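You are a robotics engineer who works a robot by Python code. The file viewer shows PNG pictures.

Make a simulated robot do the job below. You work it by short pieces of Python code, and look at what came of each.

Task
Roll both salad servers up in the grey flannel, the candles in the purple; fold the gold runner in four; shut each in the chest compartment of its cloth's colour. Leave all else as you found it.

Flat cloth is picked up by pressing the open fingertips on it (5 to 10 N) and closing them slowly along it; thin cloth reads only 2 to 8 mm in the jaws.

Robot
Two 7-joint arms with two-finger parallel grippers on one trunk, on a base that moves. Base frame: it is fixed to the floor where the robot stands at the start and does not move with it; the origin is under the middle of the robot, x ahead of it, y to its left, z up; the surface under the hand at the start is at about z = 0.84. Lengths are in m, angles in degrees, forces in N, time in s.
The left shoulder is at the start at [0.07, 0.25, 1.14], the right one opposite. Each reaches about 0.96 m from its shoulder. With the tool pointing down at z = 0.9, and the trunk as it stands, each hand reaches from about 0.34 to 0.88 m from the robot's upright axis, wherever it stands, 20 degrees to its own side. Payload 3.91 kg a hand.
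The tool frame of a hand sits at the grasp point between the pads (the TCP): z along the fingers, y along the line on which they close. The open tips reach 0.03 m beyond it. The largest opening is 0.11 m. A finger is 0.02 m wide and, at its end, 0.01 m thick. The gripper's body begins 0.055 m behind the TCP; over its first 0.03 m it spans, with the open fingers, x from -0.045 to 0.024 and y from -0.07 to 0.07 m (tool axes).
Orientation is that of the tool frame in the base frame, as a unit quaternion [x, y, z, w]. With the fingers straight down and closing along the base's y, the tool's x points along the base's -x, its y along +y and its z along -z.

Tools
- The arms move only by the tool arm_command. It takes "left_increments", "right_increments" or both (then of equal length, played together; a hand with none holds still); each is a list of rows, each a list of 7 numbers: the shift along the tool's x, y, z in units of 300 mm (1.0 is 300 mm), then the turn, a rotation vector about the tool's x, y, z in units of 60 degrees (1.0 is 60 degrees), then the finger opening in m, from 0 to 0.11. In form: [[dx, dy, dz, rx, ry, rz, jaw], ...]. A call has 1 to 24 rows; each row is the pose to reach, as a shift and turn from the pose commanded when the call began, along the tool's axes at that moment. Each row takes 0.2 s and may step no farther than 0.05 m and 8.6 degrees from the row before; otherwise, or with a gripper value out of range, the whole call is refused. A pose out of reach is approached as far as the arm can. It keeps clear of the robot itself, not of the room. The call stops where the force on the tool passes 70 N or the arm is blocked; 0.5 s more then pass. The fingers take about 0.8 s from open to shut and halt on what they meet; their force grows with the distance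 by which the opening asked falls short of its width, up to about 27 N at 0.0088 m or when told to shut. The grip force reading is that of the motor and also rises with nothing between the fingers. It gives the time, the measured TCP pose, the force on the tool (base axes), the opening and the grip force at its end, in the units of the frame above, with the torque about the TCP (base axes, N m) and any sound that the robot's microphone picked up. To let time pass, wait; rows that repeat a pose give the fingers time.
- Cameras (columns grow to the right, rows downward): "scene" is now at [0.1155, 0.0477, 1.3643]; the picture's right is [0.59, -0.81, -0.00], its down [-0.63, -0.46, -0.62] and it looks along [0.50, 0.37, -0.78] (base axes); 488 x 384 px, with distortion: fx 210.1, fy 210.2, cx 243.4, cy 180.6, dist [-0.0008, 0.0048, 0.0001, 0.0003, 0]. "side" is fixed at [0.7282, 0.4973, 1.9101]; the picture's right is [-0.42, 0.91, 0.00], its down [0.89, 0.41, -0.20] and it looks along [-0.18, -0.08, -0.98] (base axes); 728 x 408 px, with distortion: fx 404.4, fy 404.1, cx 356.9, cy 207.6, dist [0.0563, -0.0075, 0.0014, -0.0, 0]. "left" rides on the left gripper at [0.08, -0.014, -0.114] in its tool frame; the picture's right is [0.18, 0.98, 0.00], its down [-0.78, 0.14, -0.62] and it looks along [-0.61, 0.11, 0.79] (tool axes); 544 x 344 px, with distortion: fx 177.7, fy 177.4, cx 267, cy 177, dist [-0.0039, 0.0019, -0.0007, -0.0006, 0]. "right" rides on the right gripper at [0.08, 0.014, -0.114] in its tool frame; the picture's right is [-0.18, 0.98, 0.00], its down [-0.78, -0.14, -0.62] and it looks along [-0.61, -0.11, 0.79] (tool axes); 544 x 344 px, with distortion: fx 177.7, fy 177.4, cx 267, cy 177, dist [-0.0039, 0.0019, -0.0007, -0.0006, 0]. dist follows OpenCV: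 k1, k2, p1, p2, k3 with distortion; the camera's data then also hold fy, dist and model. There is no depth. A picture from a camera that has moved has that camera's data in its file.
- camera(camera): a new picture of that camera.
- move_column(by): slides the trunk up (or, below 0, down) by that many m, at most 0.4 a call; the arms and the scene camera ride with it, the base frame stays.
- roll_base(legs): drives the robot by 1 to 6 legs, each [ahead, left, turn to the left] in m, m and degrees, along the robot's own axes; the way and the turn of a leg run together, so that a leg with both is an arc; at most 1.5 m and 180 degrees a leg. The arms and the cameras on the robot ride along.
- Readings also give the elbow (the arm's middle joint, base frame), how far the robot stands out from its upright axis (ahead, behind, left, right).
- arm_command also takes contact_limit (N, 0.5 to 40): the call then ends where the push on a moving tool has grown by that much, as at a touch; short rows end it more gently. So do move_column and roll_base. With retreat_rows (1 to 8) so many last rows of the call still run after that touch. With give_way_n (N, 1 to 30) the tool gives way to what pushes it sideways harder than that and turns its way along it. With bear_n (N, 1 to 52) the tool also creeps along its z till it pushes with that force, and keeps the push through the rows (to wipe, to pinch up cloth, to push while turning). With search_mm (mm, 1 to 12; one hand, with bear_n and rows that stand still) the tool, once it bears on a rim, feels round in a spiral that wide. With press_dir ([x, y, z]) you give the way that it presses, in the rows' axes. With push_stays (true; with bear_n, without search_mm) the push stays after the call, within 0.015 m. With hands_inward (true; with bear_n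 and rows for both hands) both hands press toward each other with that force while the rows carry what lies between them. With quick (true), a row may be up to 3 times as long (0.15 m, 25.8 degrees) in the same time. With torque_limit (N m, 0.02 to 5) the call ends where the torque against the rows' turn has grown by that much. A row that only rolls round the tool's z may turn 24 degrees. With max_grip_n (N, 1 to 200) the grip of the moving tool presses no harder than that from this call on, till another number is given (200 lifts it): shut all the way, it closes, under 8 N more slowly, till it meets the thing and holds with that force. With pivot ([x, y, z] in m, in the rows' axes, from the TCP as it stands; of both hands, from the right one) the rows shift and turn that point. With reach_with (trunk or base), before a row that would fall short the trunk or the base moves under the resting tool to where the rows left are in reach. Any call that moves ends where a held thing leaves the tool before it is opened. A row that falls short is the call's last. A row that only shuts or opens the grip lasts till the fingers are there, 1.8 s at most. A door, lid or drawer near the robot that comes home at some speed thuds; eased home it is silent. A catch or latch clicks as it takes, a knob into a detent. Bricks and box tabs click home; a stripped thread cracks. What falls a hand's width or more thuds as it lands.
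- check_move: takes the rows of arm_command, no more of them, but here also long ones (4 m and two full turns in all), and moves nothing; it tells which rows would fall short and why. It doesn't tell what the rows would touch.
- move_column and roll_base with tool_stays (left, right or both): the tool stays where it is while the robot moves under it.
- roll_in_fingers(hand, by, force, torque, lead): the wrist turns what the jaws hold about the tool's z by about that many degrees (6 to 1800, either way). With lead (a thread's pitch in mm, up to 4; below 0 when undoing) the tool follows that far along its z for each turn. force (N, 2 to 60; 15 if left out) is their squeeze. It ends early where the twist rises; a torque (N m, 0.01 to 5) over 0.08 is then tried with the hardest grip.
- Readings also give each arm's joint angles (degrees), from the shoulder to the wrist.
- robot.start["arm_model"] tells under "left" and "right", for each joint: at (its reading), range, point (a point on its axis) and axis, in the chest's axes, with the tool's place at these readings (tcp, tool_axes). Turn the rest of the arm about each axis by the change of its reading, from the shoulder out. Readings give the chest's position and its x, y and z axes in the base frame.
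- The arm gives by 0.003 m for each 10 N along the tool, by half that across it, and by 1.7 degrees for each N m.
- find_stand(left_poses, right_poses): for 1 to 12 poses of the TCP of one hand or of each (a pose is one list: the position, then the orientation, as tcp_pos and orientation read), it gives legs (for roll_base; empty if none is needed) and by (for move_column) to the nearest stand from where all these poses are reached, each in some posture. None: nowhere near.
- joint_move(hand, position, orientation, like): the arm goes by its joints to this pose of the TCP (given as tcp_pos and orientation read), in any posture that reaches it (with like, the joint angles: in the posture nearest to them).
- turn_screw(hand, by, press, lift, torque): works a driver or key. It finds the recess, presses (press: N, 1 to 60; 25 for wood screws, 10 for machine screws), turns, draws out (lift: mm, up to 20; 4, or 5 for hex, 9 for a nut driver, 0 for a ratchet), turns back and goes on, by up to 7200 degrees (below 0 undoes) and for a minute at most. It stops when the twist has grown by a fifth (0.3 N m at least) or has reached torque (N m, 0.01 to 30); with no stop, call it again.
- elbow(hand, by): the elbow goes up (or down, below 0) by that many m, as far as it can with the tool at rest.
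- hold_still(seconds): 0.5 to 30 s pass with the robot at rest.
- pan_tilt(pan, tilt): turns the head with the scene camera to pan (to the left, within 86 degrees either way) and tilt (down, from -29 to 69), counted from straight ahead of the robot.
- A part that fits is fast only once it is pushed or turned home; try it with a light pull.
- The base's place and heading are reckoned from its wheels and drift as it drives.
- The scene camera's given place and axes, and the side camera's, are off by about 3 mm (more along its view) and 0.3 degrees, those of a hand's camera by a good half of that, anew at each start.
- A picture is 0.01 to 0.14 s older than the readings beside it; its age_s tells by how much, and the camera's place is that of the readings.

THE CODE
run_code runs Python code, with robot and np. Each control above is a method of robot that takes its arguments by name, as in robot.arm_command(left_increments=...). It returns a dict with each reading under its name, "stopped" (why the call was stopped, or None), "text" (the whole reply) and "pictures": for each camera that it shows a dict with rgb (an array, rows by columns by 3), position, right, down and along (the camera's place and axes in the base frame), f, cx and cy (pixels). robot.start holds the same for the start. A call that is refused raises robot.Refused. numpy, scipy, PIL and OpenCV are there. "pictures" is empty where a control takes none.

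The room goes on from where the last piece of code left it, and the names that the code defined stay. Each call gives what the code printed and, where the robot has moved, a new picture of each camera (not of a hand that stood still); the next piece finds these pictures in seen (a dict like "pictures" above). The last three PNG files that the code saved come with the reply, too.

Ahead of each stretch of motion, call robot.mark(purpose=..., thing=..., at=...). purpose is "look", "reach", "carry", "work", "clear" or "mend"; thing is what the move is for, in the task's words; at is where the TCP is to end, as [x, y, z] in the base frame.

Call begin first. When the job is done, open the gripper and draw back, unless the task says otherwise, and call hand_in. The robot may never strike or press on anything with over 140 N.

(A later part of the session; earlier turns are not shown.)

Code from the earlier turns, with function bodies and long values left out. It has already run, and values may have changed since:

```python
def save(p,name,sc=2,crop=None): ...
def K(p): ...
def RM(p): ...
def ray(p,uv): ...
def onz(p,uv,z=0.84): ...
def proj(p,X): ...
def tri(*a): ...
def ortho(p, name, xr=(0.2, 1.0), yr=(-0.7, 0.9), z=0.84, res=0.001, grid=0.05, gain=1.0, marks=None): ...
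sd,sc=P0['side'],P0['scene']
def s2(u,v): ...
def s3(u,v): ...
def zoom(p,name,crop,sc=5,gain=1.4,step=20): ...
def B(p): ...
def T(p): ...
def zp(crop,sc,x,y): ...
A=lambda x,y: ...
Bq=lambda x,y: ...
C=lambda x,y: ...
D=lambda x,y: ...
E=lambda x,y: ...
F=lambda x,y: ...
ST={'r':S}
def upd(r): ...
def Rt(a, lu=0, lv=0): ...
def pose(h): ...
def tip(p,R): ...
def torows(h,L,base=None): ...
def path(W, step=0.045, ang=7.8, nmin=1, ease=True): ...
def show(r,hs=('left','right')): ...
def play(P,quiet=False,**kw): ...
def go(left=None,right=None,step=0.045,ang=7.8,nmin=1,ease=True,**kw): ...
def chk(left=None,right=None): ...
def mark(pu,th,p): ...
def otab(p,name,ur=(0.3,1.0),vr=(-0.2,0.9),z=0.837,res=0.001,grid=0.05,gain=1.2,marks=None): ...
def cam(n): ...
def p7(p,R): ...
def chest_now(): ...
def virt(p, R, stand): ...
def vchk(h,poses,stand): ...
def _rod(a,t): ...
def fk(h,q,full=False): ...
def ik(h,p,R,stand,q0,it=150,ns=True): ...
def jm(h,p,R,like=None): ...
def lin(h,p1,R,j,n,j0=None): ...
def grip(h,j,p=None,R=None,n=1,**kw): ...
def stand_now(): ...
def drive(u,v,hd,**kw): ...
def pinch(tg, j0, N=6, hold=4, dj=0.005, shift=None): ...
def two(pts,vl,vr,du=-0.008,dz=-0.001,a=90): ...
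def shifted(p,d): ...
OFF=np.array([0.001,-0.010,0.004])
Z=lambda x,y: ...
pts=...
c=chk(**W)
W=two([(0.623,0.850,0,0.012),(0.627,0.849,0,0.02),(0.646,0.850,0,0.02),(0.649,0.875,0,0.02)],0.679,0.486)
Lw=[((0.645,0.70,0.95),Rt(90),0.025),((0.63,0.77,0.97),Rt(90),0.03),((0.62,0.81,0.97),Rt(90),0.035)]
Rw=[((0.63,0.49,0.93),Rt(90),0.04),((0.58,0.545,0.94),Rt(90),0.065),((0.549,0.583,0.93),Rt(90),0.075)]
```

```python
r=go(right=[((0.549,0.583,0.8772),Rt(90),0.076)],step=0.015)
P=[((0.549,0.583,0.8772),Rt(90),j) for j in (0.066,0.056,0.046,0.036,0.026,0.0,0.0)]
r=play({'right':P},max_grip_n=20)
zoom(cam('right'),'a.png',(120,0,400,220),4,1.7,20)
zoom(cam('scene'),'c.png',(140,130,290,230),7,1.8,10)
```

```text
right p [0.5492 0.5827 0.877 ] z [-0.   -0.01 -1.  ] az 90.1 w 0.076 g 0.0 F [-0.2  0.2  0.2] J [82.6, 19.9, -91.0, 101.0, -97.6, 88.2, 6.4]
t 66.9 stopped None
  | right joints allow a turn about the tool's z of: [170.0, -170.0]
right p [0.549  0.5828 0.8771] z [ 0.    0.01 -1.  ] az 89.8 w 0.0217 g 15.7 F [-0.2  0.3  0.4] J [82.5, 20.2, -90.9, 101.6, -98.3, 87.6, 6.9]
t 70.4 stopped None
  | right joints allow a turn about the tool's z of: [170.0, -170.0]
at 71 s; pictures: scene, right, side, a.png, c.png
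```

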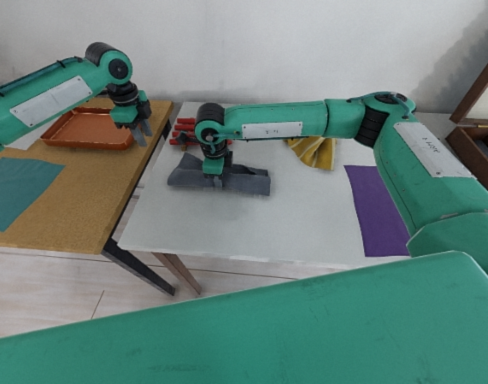

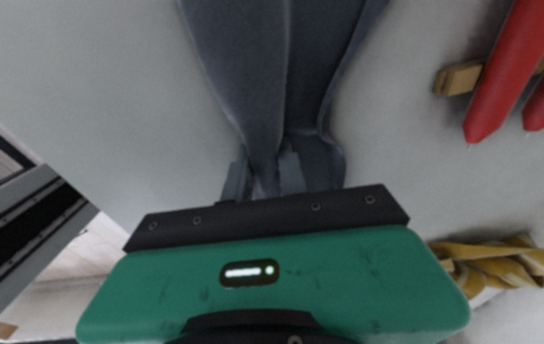

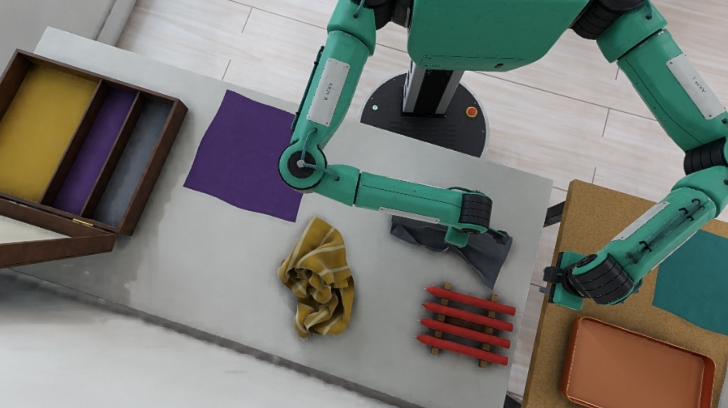

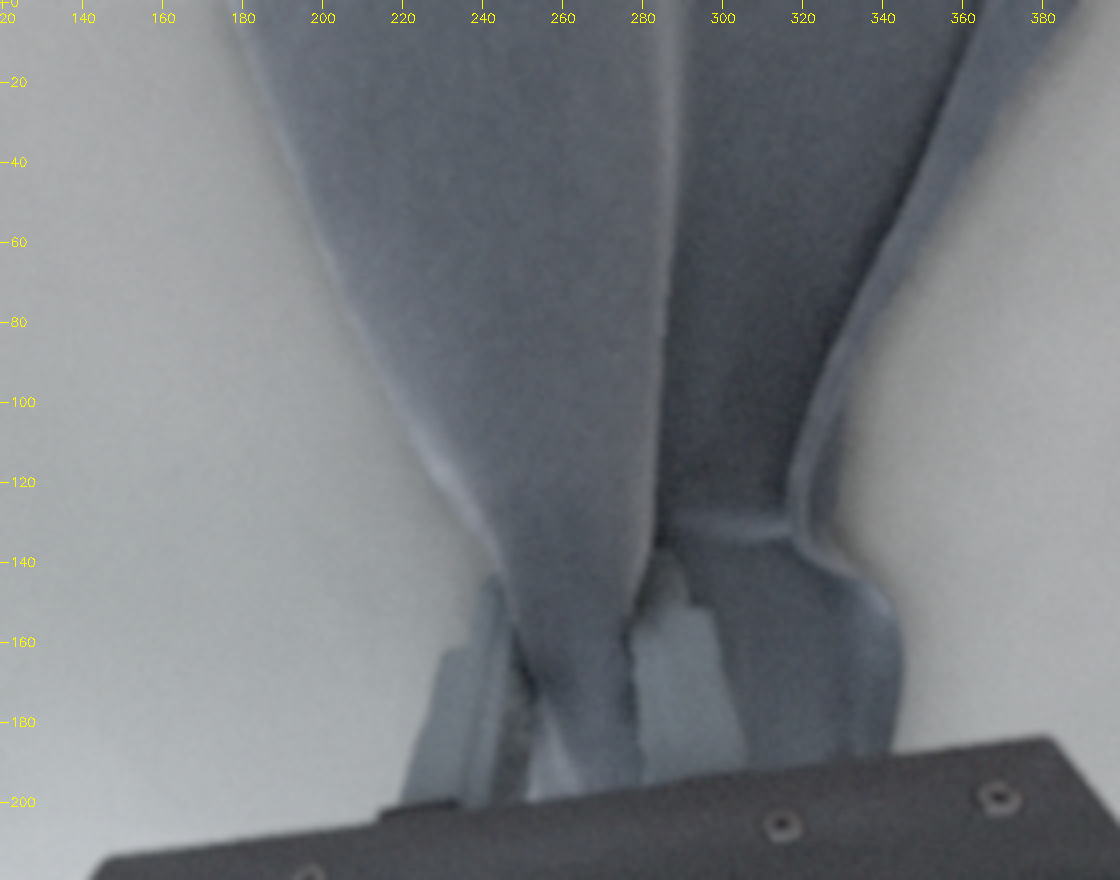

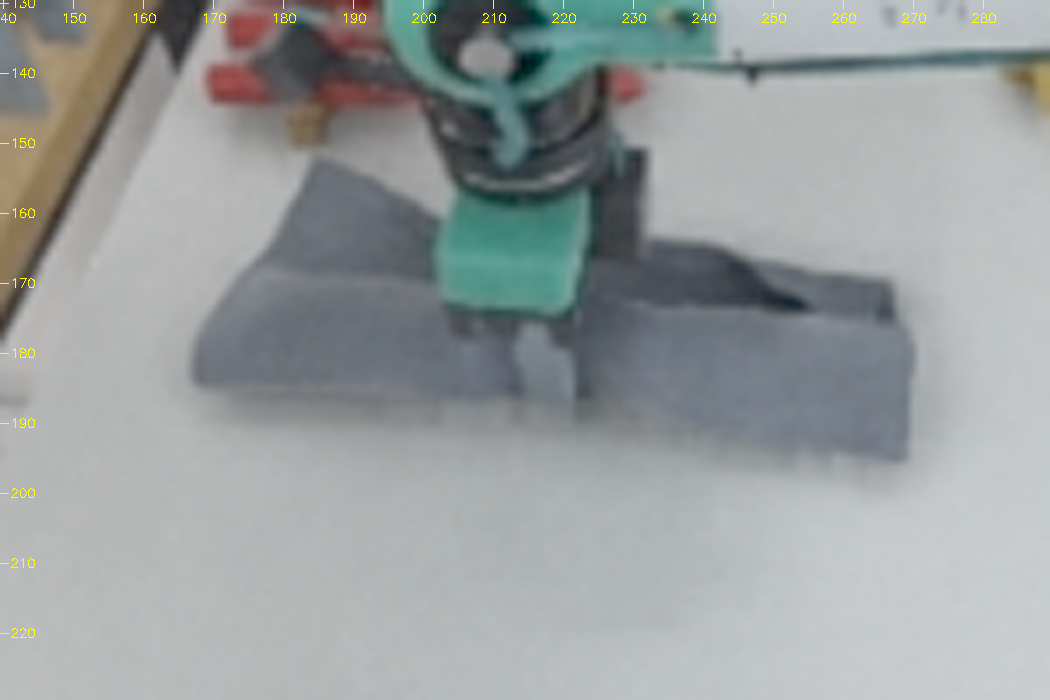

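```python
mark('carry','grey roll',(0.636,-0.27,0.885))
r=go(right=[((0.548,0.58,0.92),Rt(90),0),((0.535,0.55,0.985),Rt(90),0),((0.52,0.46,1.0),Rt(88),0)],step=0.025)
zoom(cam('scene'),'a.png',(180,110,350,230),7,1.8,10)
zoom(cam('left'),'b.png',(0,100,300,300),4,1.7,20)
zoom(cam('side'),'c.png',(310,130,490,260),6,1.8,20)
```

```text
right p [0.5201 0.4602 1.0009] z [ 0.   -0.01 -1.  ] az 87.9 w 0.0217 g 16.2 F [ 0.   0.2 -0.9] J [90.9, 37.2, -81.6, 119.9, -85.1, 97.8, 10.3]
t 73.7 stopped None
  | right joints allow a turn about the tool's z of: [160.0, -180.0]
at 75 s; pictures: scene, right, side, a.png, b.png, c.png
```

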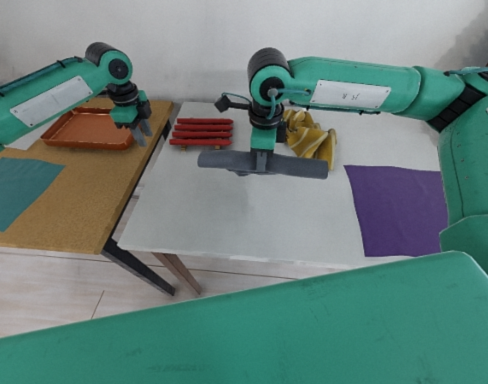

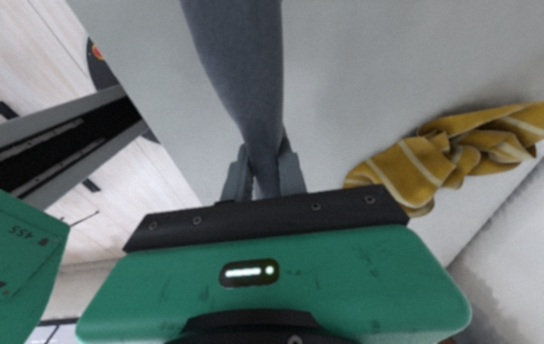

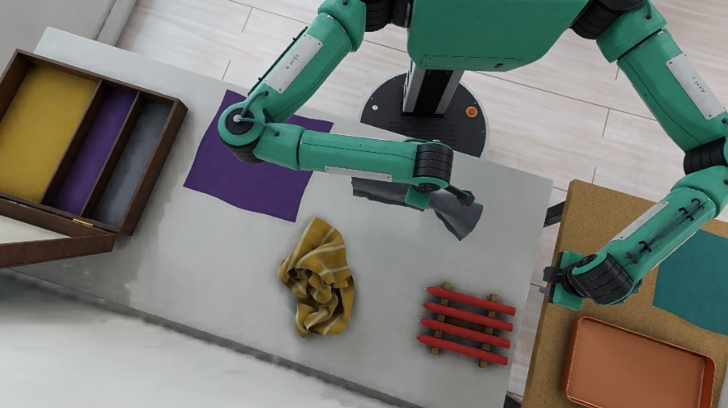

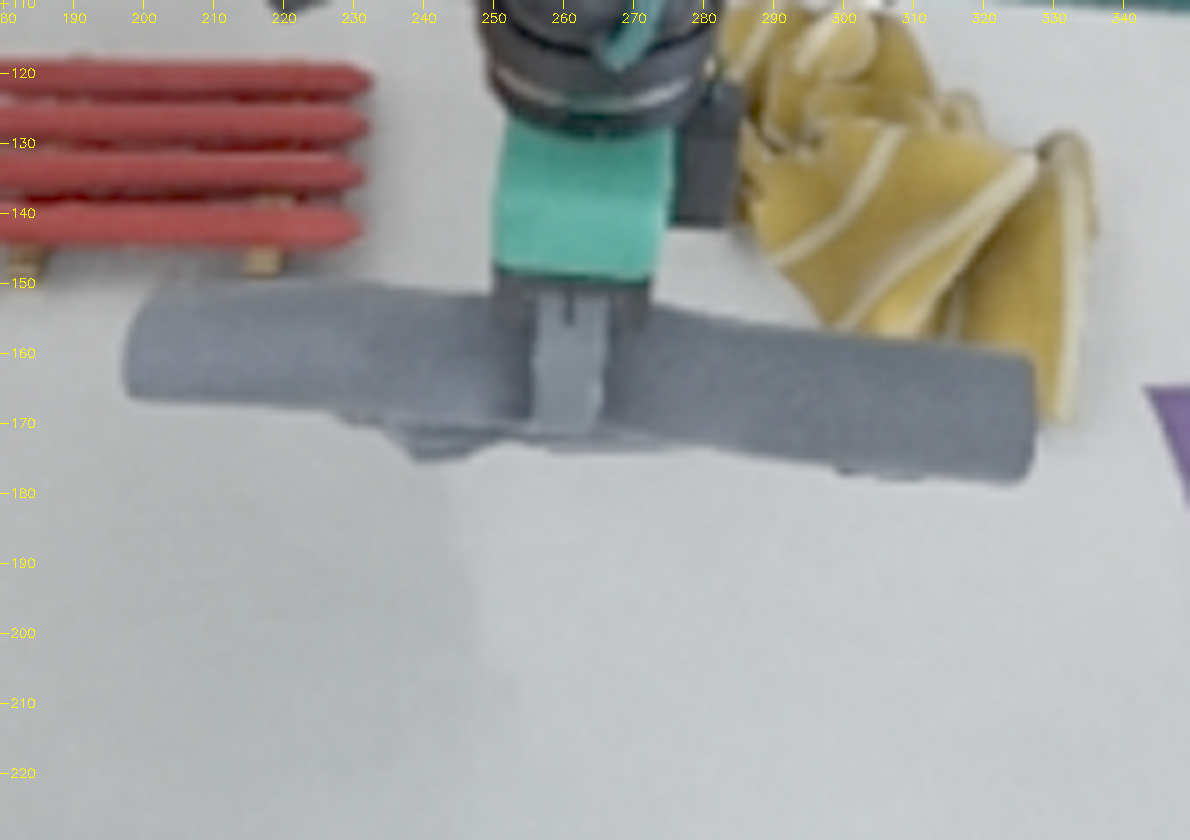

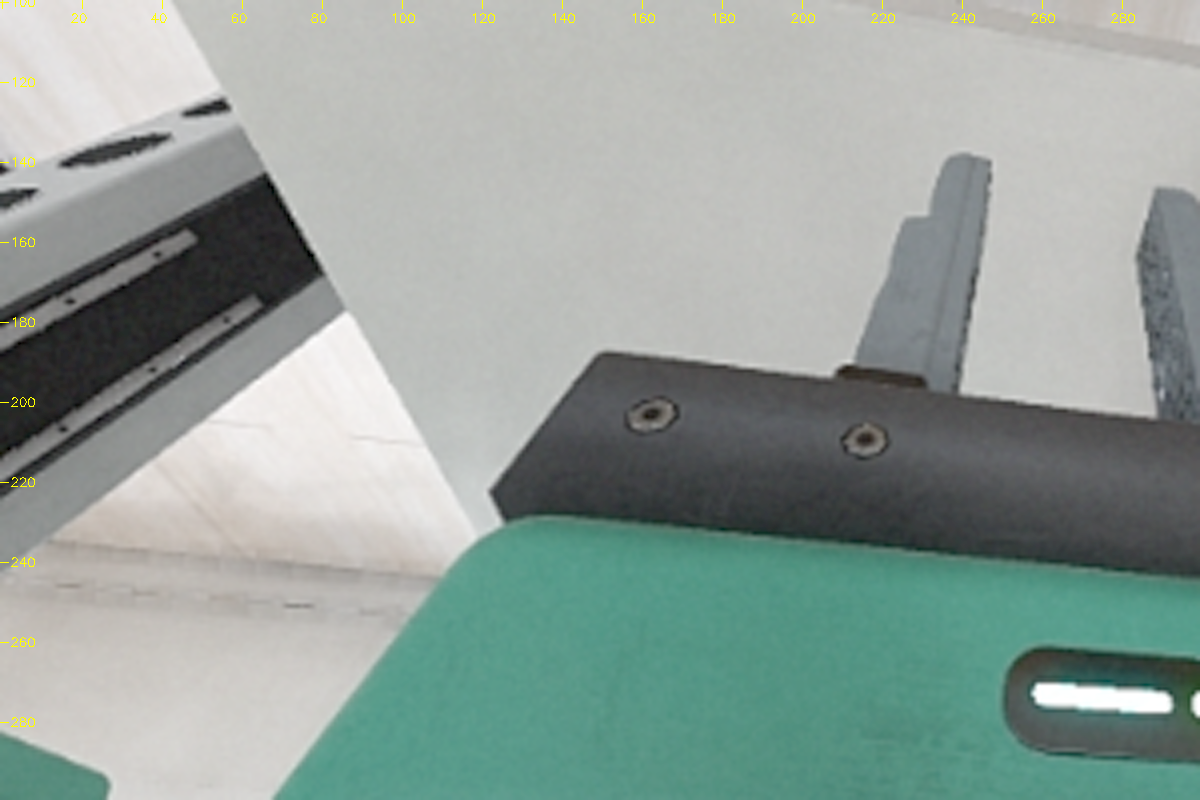

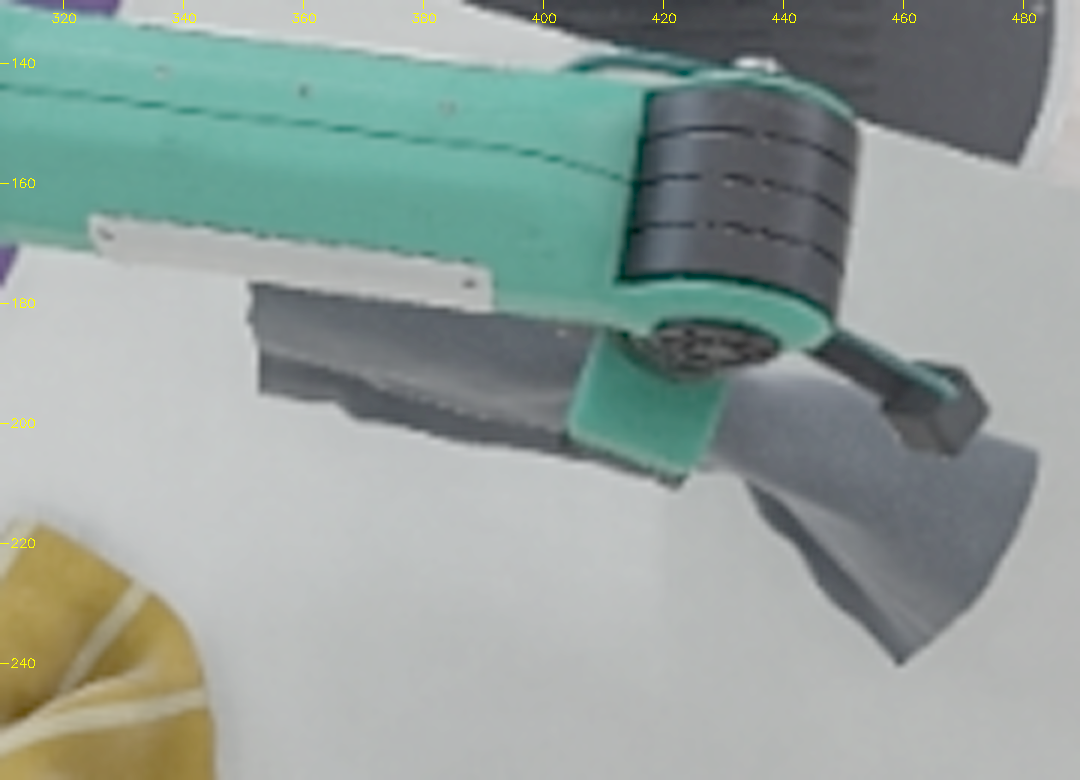

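```python
sdn=shifted(seen['side'],OFF)
for z in (0.92,0.95,0.98,1.0):
    X=onz(sdn,(459.5,240),z);print(z,T(X),proj(seen['scene'],X).round(0), T(onz(sdn,(482,205),z)),T(onz(sdn,(352.5,194),z)),T(onz(sdn,(423,210),z)))
print(T(onz(seen['scene'],(240,175),0.93)),T(onz(seen['scene'],(198,165),0.975)),T(onz(seen['scene'],(327,177),0.975)))
otab(sdn,'a.png',(0.38,0.92),(-0.7,-0.1),z=0.901,res=0.0007,grid=0.02,gain=1.6)
Rw=[((0.54,0.25,1.0),Rt(65),0),((0.60,0.02,0.99),Rt(20),0),((0.636,-0.12,0.97),Rt(0,0,-25),0),((0.636,-0.24,0.94),Rt(0,0,-25),0),((0.636,-0.28,0.885),Rt(0,0,5),0)]
c=chk(right=Rw)
```

```text
0.92 [0.5906 0.597  0.92  ] [[213. 155.]] [0.4882 0.6271 0.92  ] [0.5615 0.3105 0.92  ] [0.546  0.4911 0.92  ]
0.95 [0.5964 0.5909 0.95  ] [[215. 146.]] [0.4971 0.6201 0.95  ] [0.5682 0.3131 0.95  ] [0.5532 0.4882 0.95  ]
0.98 [0.6023 0.5848 0.98  ] [[216. 137.]] [0.506  0.6131 0.98  ] [0.575  0.3156 0.98  ] [0.5604 0.4853 0.98  ]
1.0 [0.6062 0.5807 1.    ] [[217. 130.]] [0.512  0.6085 1.    ] [0.5794 0.3173 1.    ] [0.5652 0.4834 1.    ]
[0.515 0.511 0.93 ] [0.5007 0.6127 0.975 ] [0.4908 0.3029 0.975 ]
every row is in reach
at 75 s; pictures: scene, side, a.png
```

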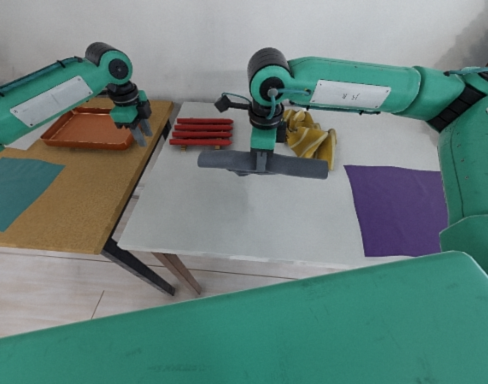

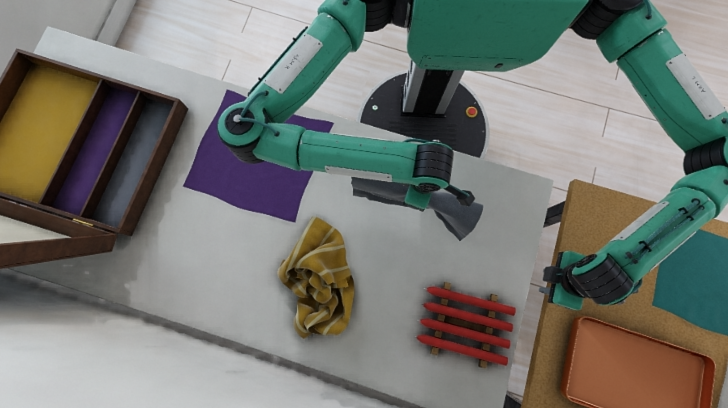

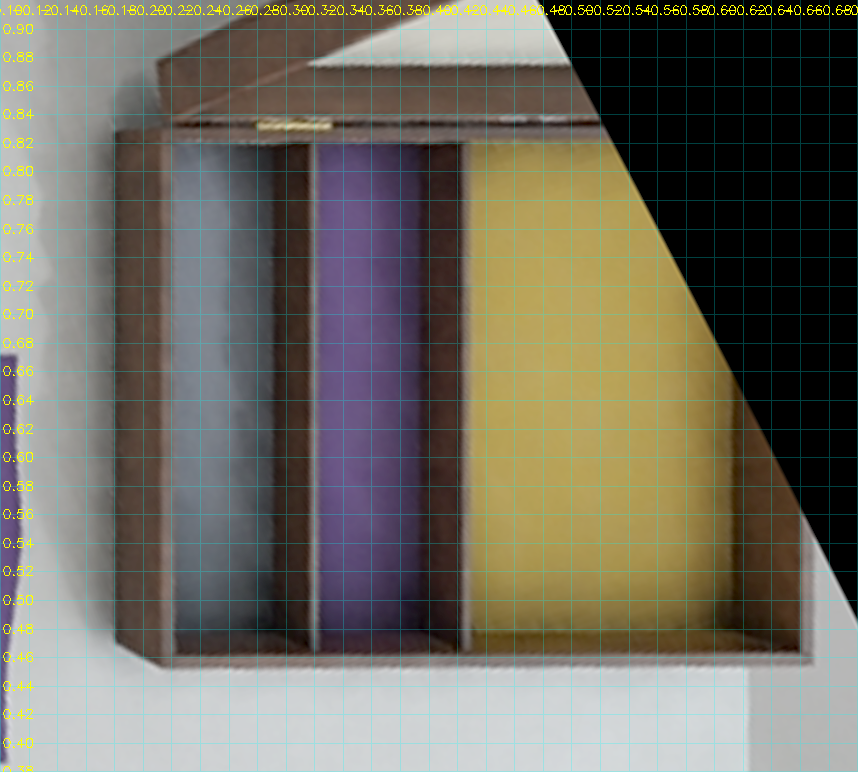

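```python
Rw=[((0.53,0.25,1.015),Rt(70),0),((0.59,0.02,1.01),Rt(25),0),((0.636,-0.11,0.985),Rt(0,0,-15),0)]
r=go(right=Rw,step=0.04,ang=6.5)
pr=cam('right')
otab(pr,'a.png',(0.38,0.92),(-0.5,0.0),z=0.901,res=0.0006,grid=0.02,gain=1.6)
zoom(cam('side'),'c.png',(80,70,280,260),6,1.8,20)
```

```text
right p [ 0.6375 -0.1096  0.9826] z [ 0.    0.26 -0.97] az 0.1 w 0.0217 g 16.9 F [-0.1  0.4 -0.9] J [85.8, 94.5, -81.6, 83.0, -75.0, 93.0, 4.6]
t 79.5 stopped None
  | right joints allow a turn about the tool's z of: [160.0, -170.0]
at 80 s; pictures: scene, right, side, a.png, c.png
```

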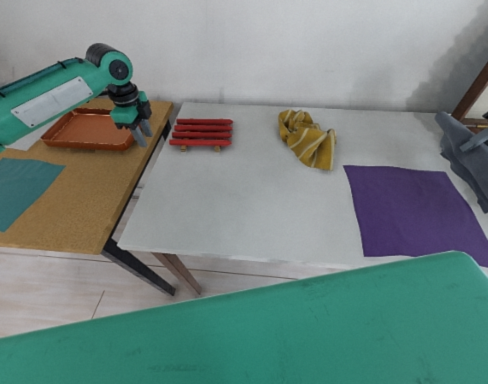

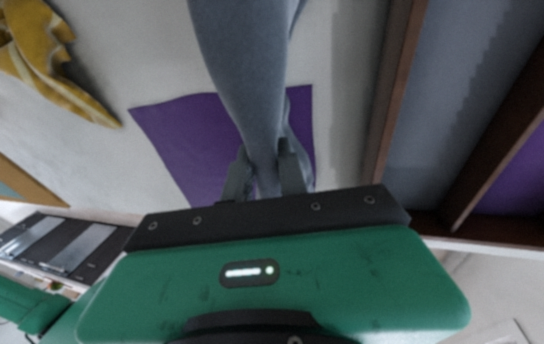

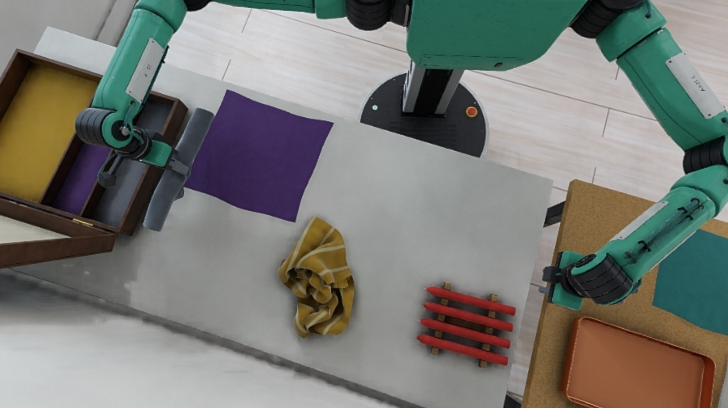

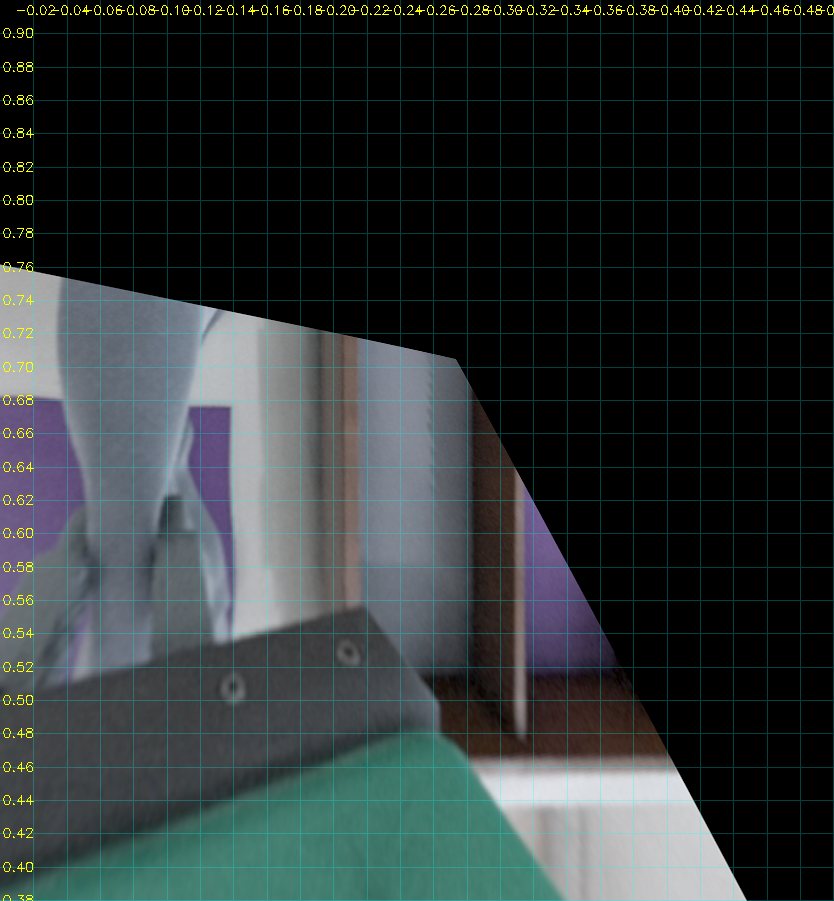

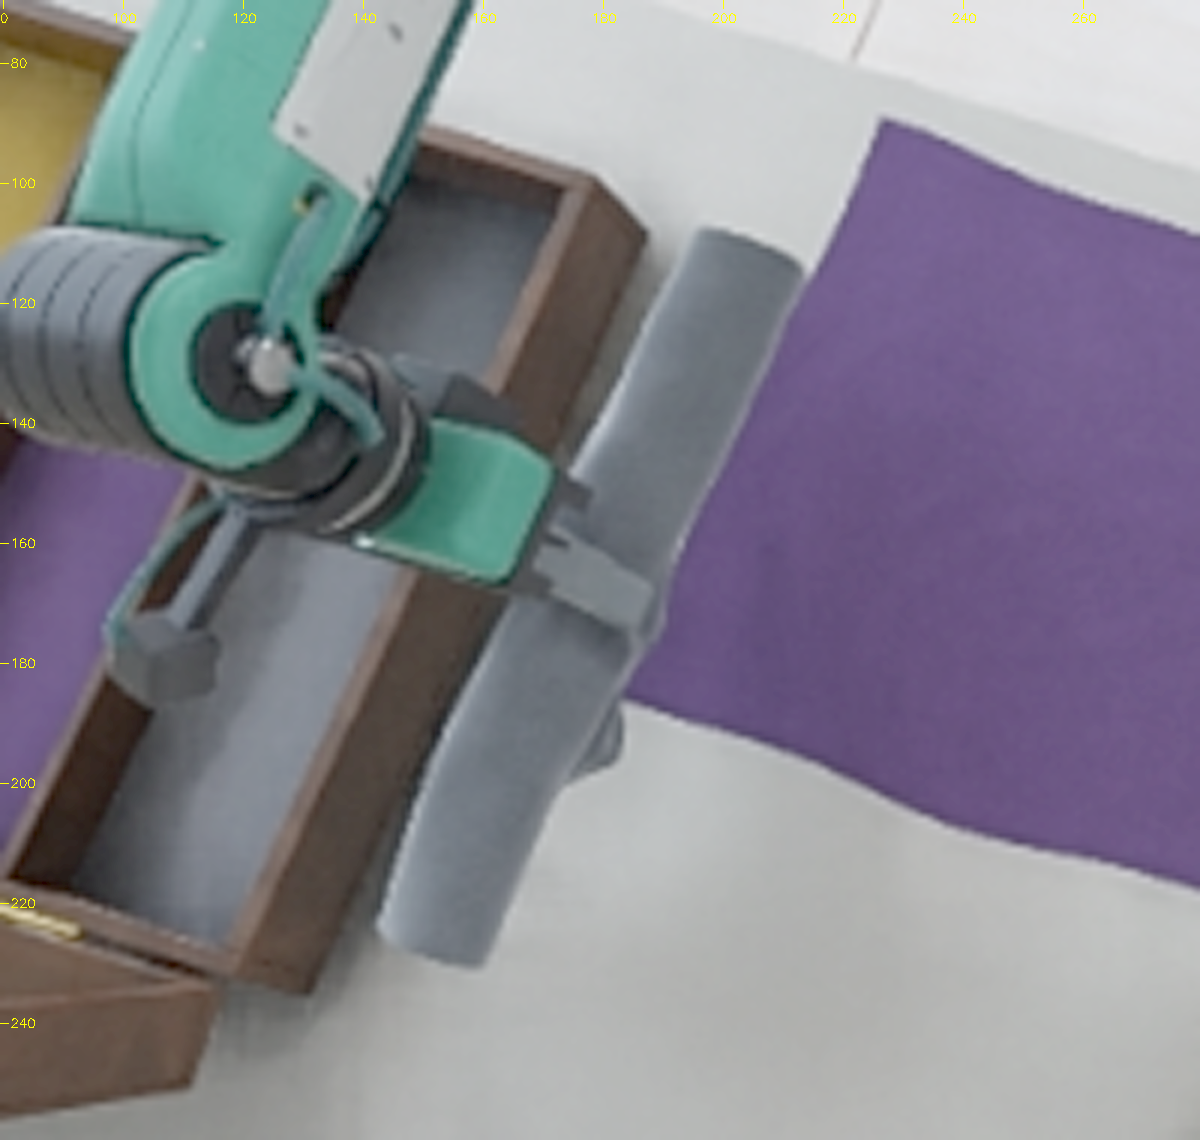

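```python
def wp(u,v,z,a,lv,j,lu=0):
    R=Rt(a,lu,lv);return (tip((u,v,z),R),R,j)
Rw=[wp(0.642,-0.15,0.932,0,-17,0),wp(0.643,-0.205,0.920,0,-14,0),wp(0.643,-0.243,0.914,0,-5,0),wp(0.643,-0.254,0.899,0,0,0)]
r=go(right=Rw,step=0.018)
zoom(cam('right'),'a.png',(120,0,420,220),4,1.7,20)
zoom(cam('side'),'c.png',(60,70,240,260),6,1.8,20)
```

```text
right p [ 0.6423 -0.254   0.9286] z [-0.  0. -1.] az -0.0 w 0.0217 g 16.6 F [-0.1  0.4 -0.7] J [79.3, 91.9, -82.4, 65.0, -88.3, 87.3, -11.8]
t 82.8 stopped None
  | right joints allow a turn about the tool's z of: [180.0, -160.0]
at 83 s; pictures: scene, right, side, a.png, c.png
```

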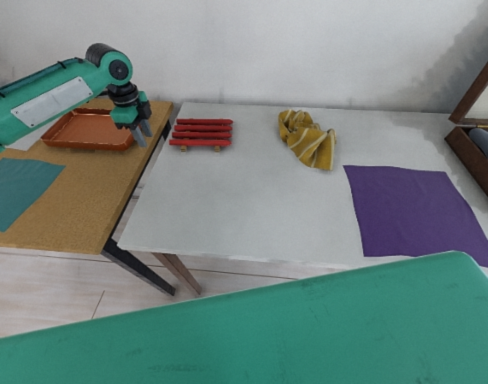

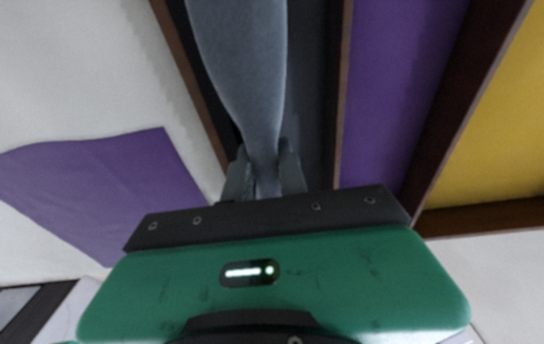

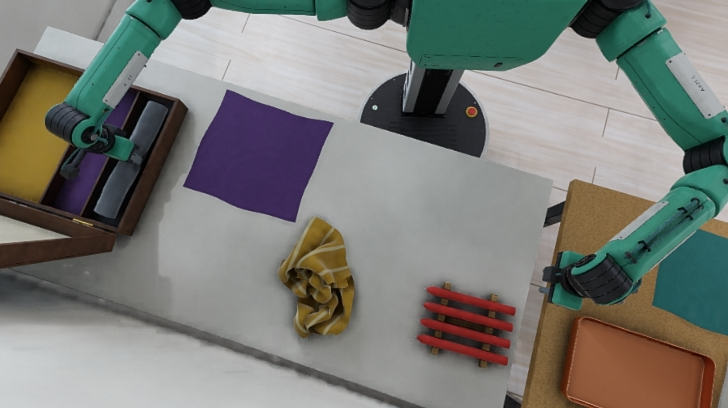

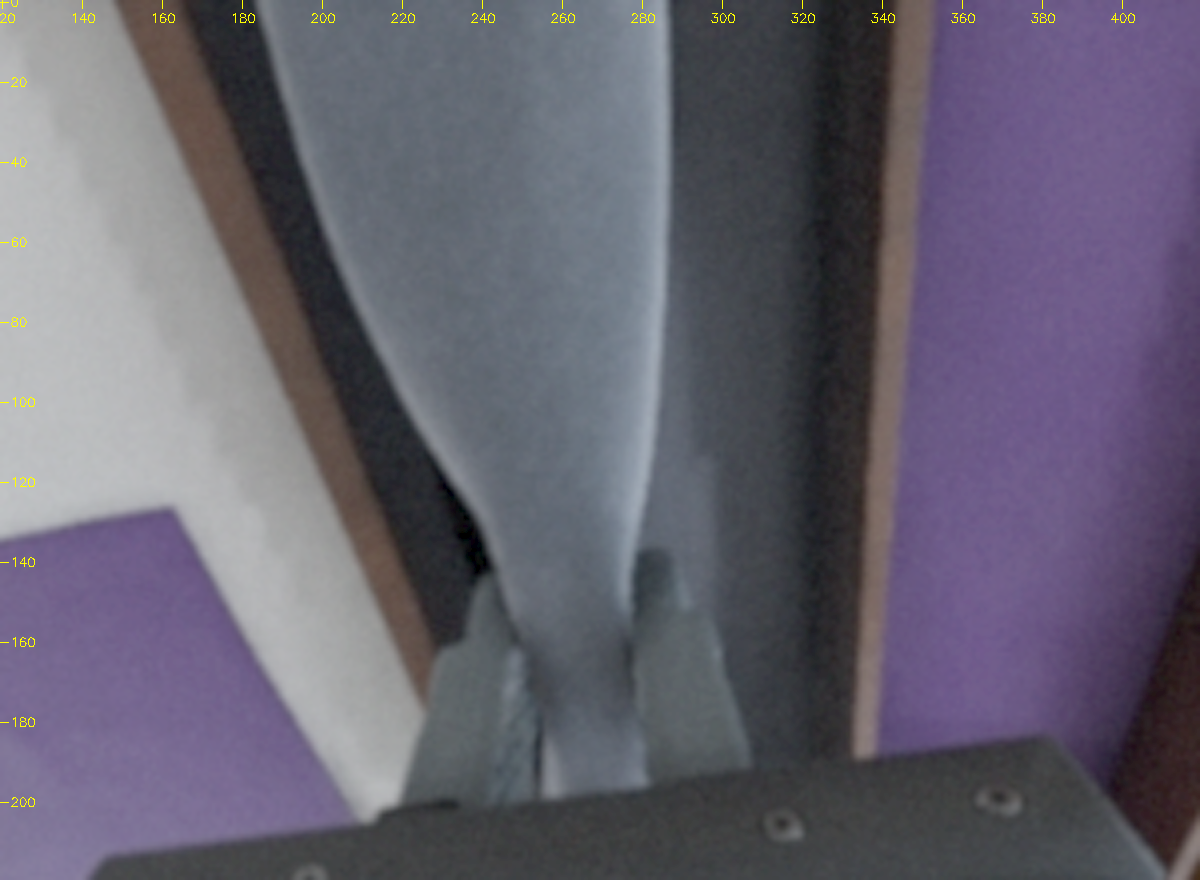

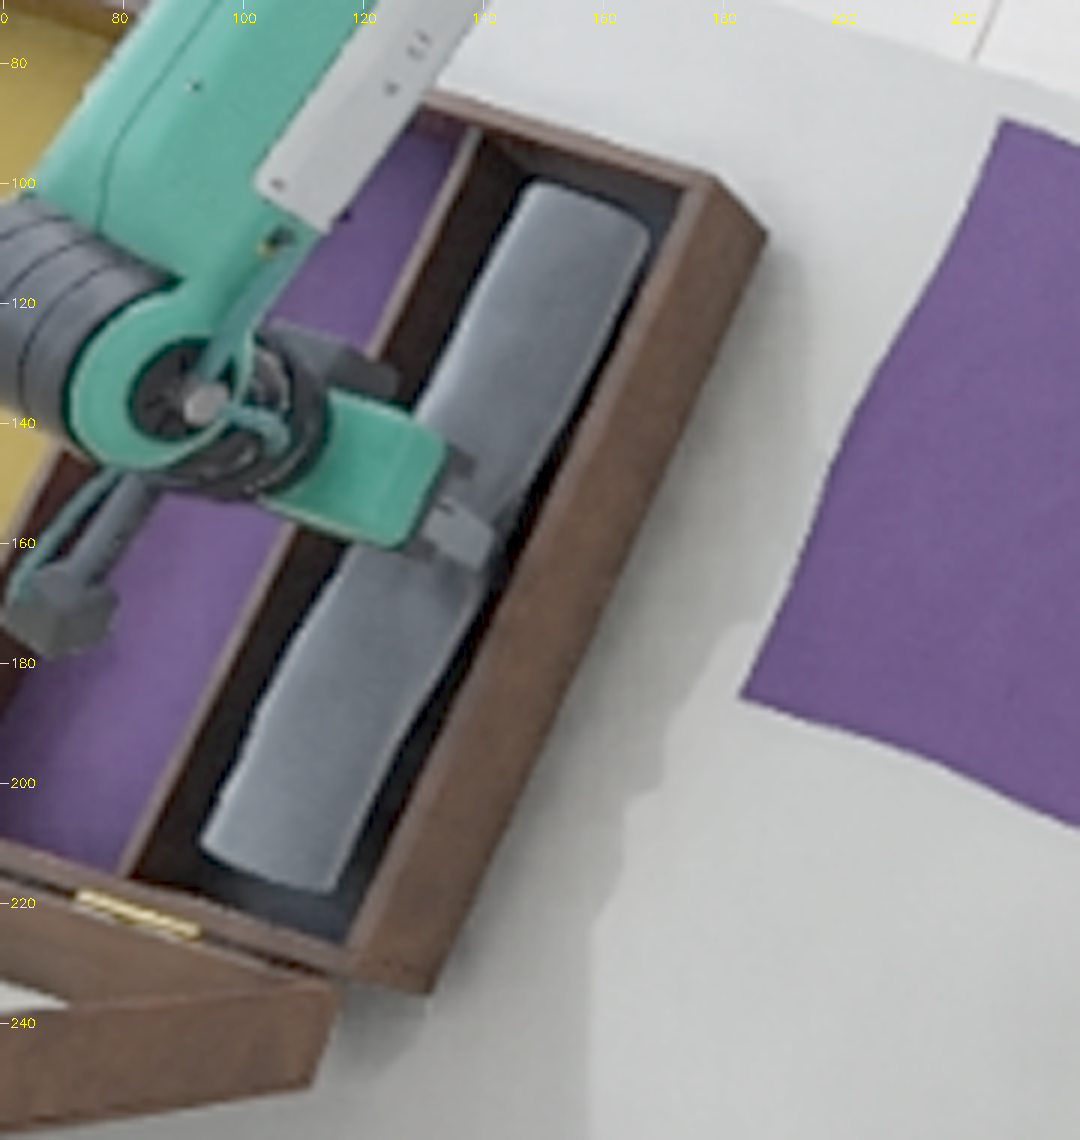

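```python
r=go(right=[wp(0.643,-0.268,0.883,0,1,0),wp(0.643,-0.279,0.868,0,3,0)],step=0.01,quiet=True)
w=wp(0.643,-0.281,0.850,0,3,0)
r=play({'right':lin('right',w[0],w[1],0,10)},contact_limit=2)
zoom(cam('right'),'a.png',(120,0,420,220),4,1.9,20)
```

```text
right p [ 0.6432 -0.2786  0.8897] z [ 0.   -0.05 -1.  ] az -0.0 w 0.0217 g 16.5 F [-0.3  0.2  0. ] J [75.2, 90.5, -84.9, 61.0, -88.1, 80.6, -14.2]
t 86.5 stopped stopped in row 7 (right hand): the force on the tool changed by as much as was asked; the commanded pose now lies on the row's line, as far along as the tool got
  | right joints allow a turn about the tool's z of: [180.0, -150.0]
  | stopped in row 7 (right hand): the force on the tool changed by as much as was asked; the commanded pose now lies on the row's line, as far along as the tool got
at 86 s; pictures: scene, right, side, a.png
```

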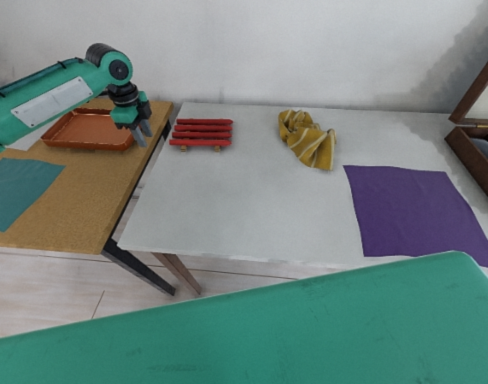

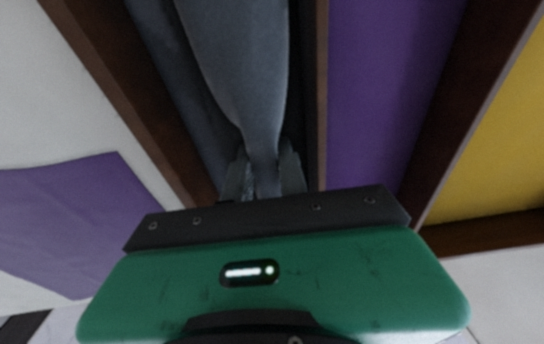

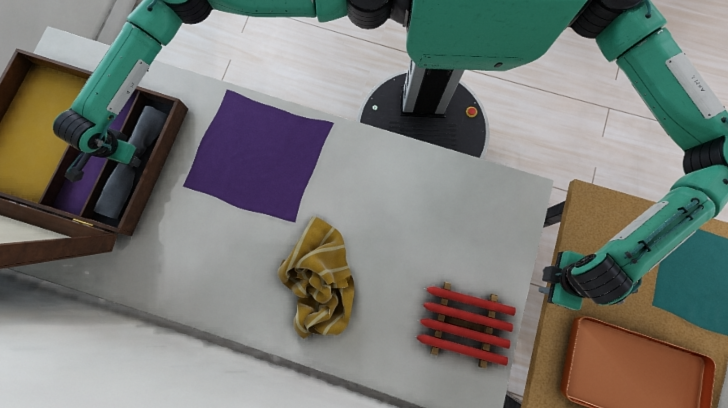

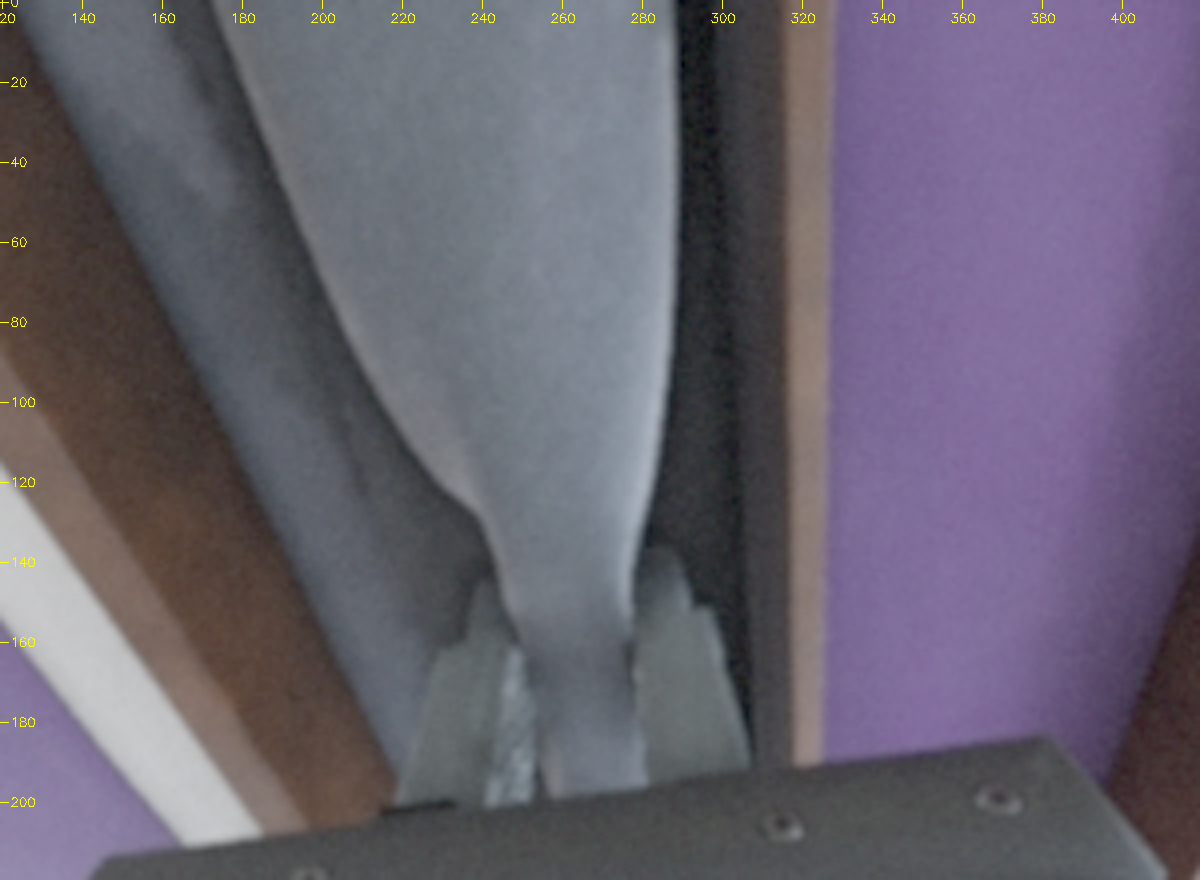

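```python
print([T(onz(sd,uv,0.0)) for uv in [(115,42),(137,2),(103,28)]],T(onz(sd,(47,27),0.838)))
mark('clear','grey roll',(0.50,-0.12,0.99))
r=play({'right':[wp(0.643,-0.278,0.861,0,3,0.031),wp(0.643,-0.277,0.862,0,3,0.04)]},quiet=True)
r=go(right=[wp(0.643,-0.273,0.915,0,2,0.04),wp(0.61,-0.23,0.955,20,0,0.04),wp(0.50,-0.13,0.96,70,0,0.04)],step=0.03)
zoom(cam('side'),'c.png',(60,70,240,260),6,2.0,20)
stB=(0.04,0.28,-15,0)
qL=ST['r']['left_joint angles'];qR=ST['r']['right_joint angles']
for p,R in [((0.835,0.675,0.89),Rt(94)),((0.55,0.02,0.88),Rt(90)),((0.39,0.117,0.873),Rt(90)),((0.64,0.117,0.873),Rt(90)),((0.62,0.81,0.97),Rt(90))]: print('L',p,ik('left',p,R,stB,qL))
for p,R in [((0.39,-0.076,0.873),Rt(90)),((0.64,-0.076,0.873),Rt(90)),((0.55,0.02,0.873),Rt(90)),((0.643,-0.37,0.9),Rt(0))]: print('R',p,ik('right',p,R,stB,qR))
```

```text
[array([-0.0286, -1.1625,  0.    ]), array([-0.2765, -1.1494,  0.    ]), array([-0.0816, -1.2507,  0.    ])] [ 0.3467 -0.671   0.838 ]
right p [ 0.4998 -0.1294  0.99  ] z [-0. -0. -1.] az 69.9 w 0.0395 g 0.1 F [-0.2  0.1  0.1] J [82.6, 114.0, -78.7, 108.2, -85.9, 93.3, -60.3]
t 90.0 stopped None
  | right joints allow a turn about the tool's z of: [230.0, -110.0]
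L (0.835, 0.675, 0.89) (array([ 83.,  57., -88.,  58.,  89., -85., -70.]), 0.0, 30, array([0.48, 0.76, 1.11]))
L (0.55, 0.02, 0.88) (array([ 87.,   1., -97.,  79.,  89., -82.,   3.]), 0.0, 24, array([0.55, 0.39, 1.12]))
L (0.39, 0.117, 0.873) (array([  89.,    8., -102.,  114.,   84.,  -80.,   32.]), 0.0, 30, array([0.56, 0.44, 1.13]))
L (0.64, 0.117, 0.873) (array([ 86.,  14., -97.,  81.,  88., -82.,  -8.]), 0.0, 33, array([0.57, 0.48, 1.12]))
L (0.62, 0.81, 0.97) (array([ 67.,  95., -67.,  96.,  92., -91., -74.]), 0.0, 24, array([0.26, 0.89, 1.16]))
R (0.39, -0.076, 0.873) (array([  83.,   60.,  -96.,  128., -100.,   83.,  -36.]), 0.0, 16, array([ 0.16, -0.36,  1.11]))
R (0.64, -0.076, 0.873) (array([ 87.,  32., -97.,  81., -91.,  81., -56.]), 0.0, 34, array([ 0.32, -0.26,  1.12]))
R (0.55, 0.02, 0.873) (array([ 88.,  33., -99., 102., -94.,  80., -36.]), 0.0, 35, array([ 0.32, -0.26,  1.13]))
R (0.643, -0.37, 0.9) (array([ 87.,  41., -94.,  48., -88.,  85.,  -8.]), 0.0, 30, array([ 0.28, -0.3 ,  1.12]))
at 90 s; pictures: scene, right, side, c.png
```

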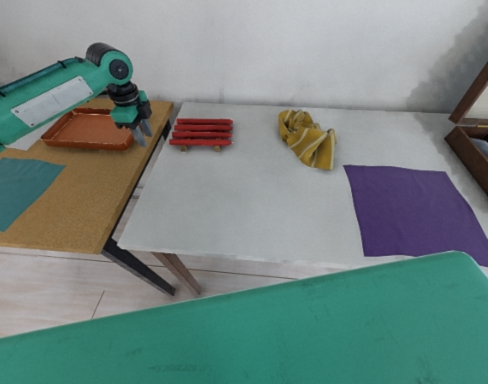

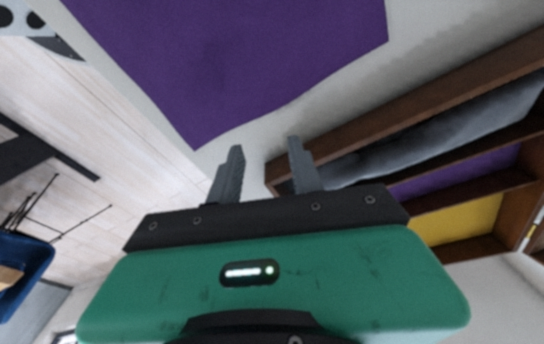

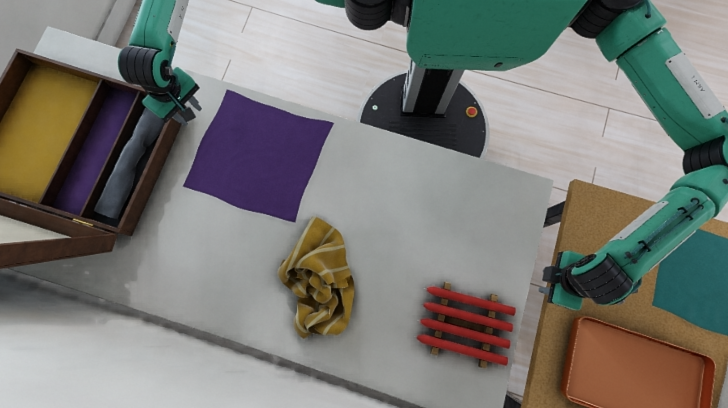

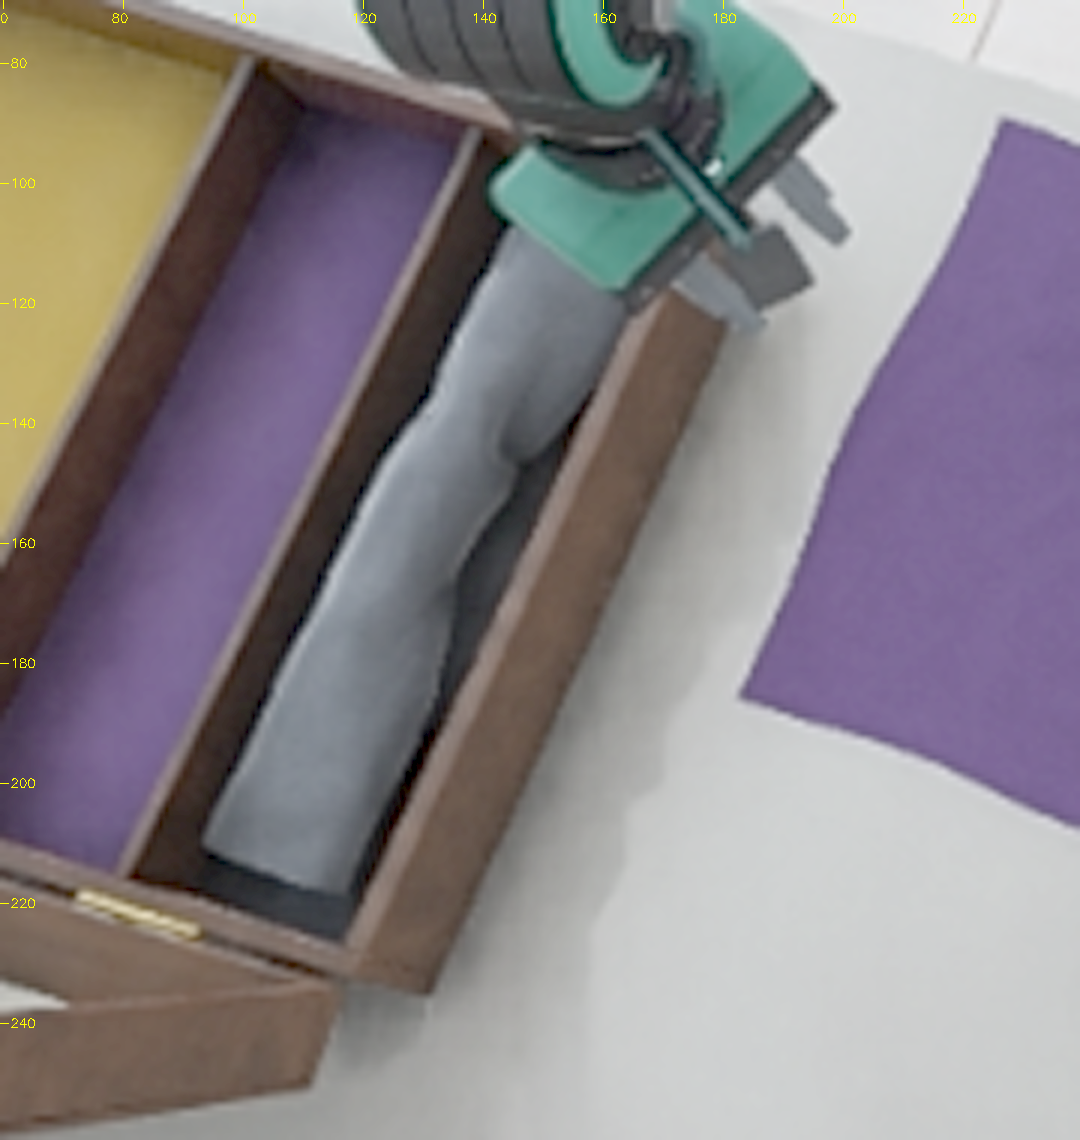

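```python
mark('reach','candles',(0.716,0.675,0.89))
r=drive(0.04,0.28,-15,tool_stays='both')
otab(cam('scene'),'a.png',(0.3,1.0),(-0.3,0.9),z=0.839)
```

```text
left p [0.6191 0.8093 0.9687] z [-0.   -0.01 -1.  ] az 90.1 w 0.0353 g 0.0 F [-0.1  0.   0. ] J [79.4, 95.6, -76.8, 96.4, 91.7, -92.3, -73.9]
right p [ 0.4981 -0.1303  0.9904] z [-0.  0. -1.] az 69.9 w 0.0395 g 0.0 F [-0.2  0.4  0.1] J [85.0, 53.9, -76.5, 108.7, -89.7, 99.6, -30.4]
t 94.7 stopped None
stand [ 3.90e-02  2.85e-01 -1.47e+01 -4.00e-03]
at 95 s; pictures: scene, side, a.png
```

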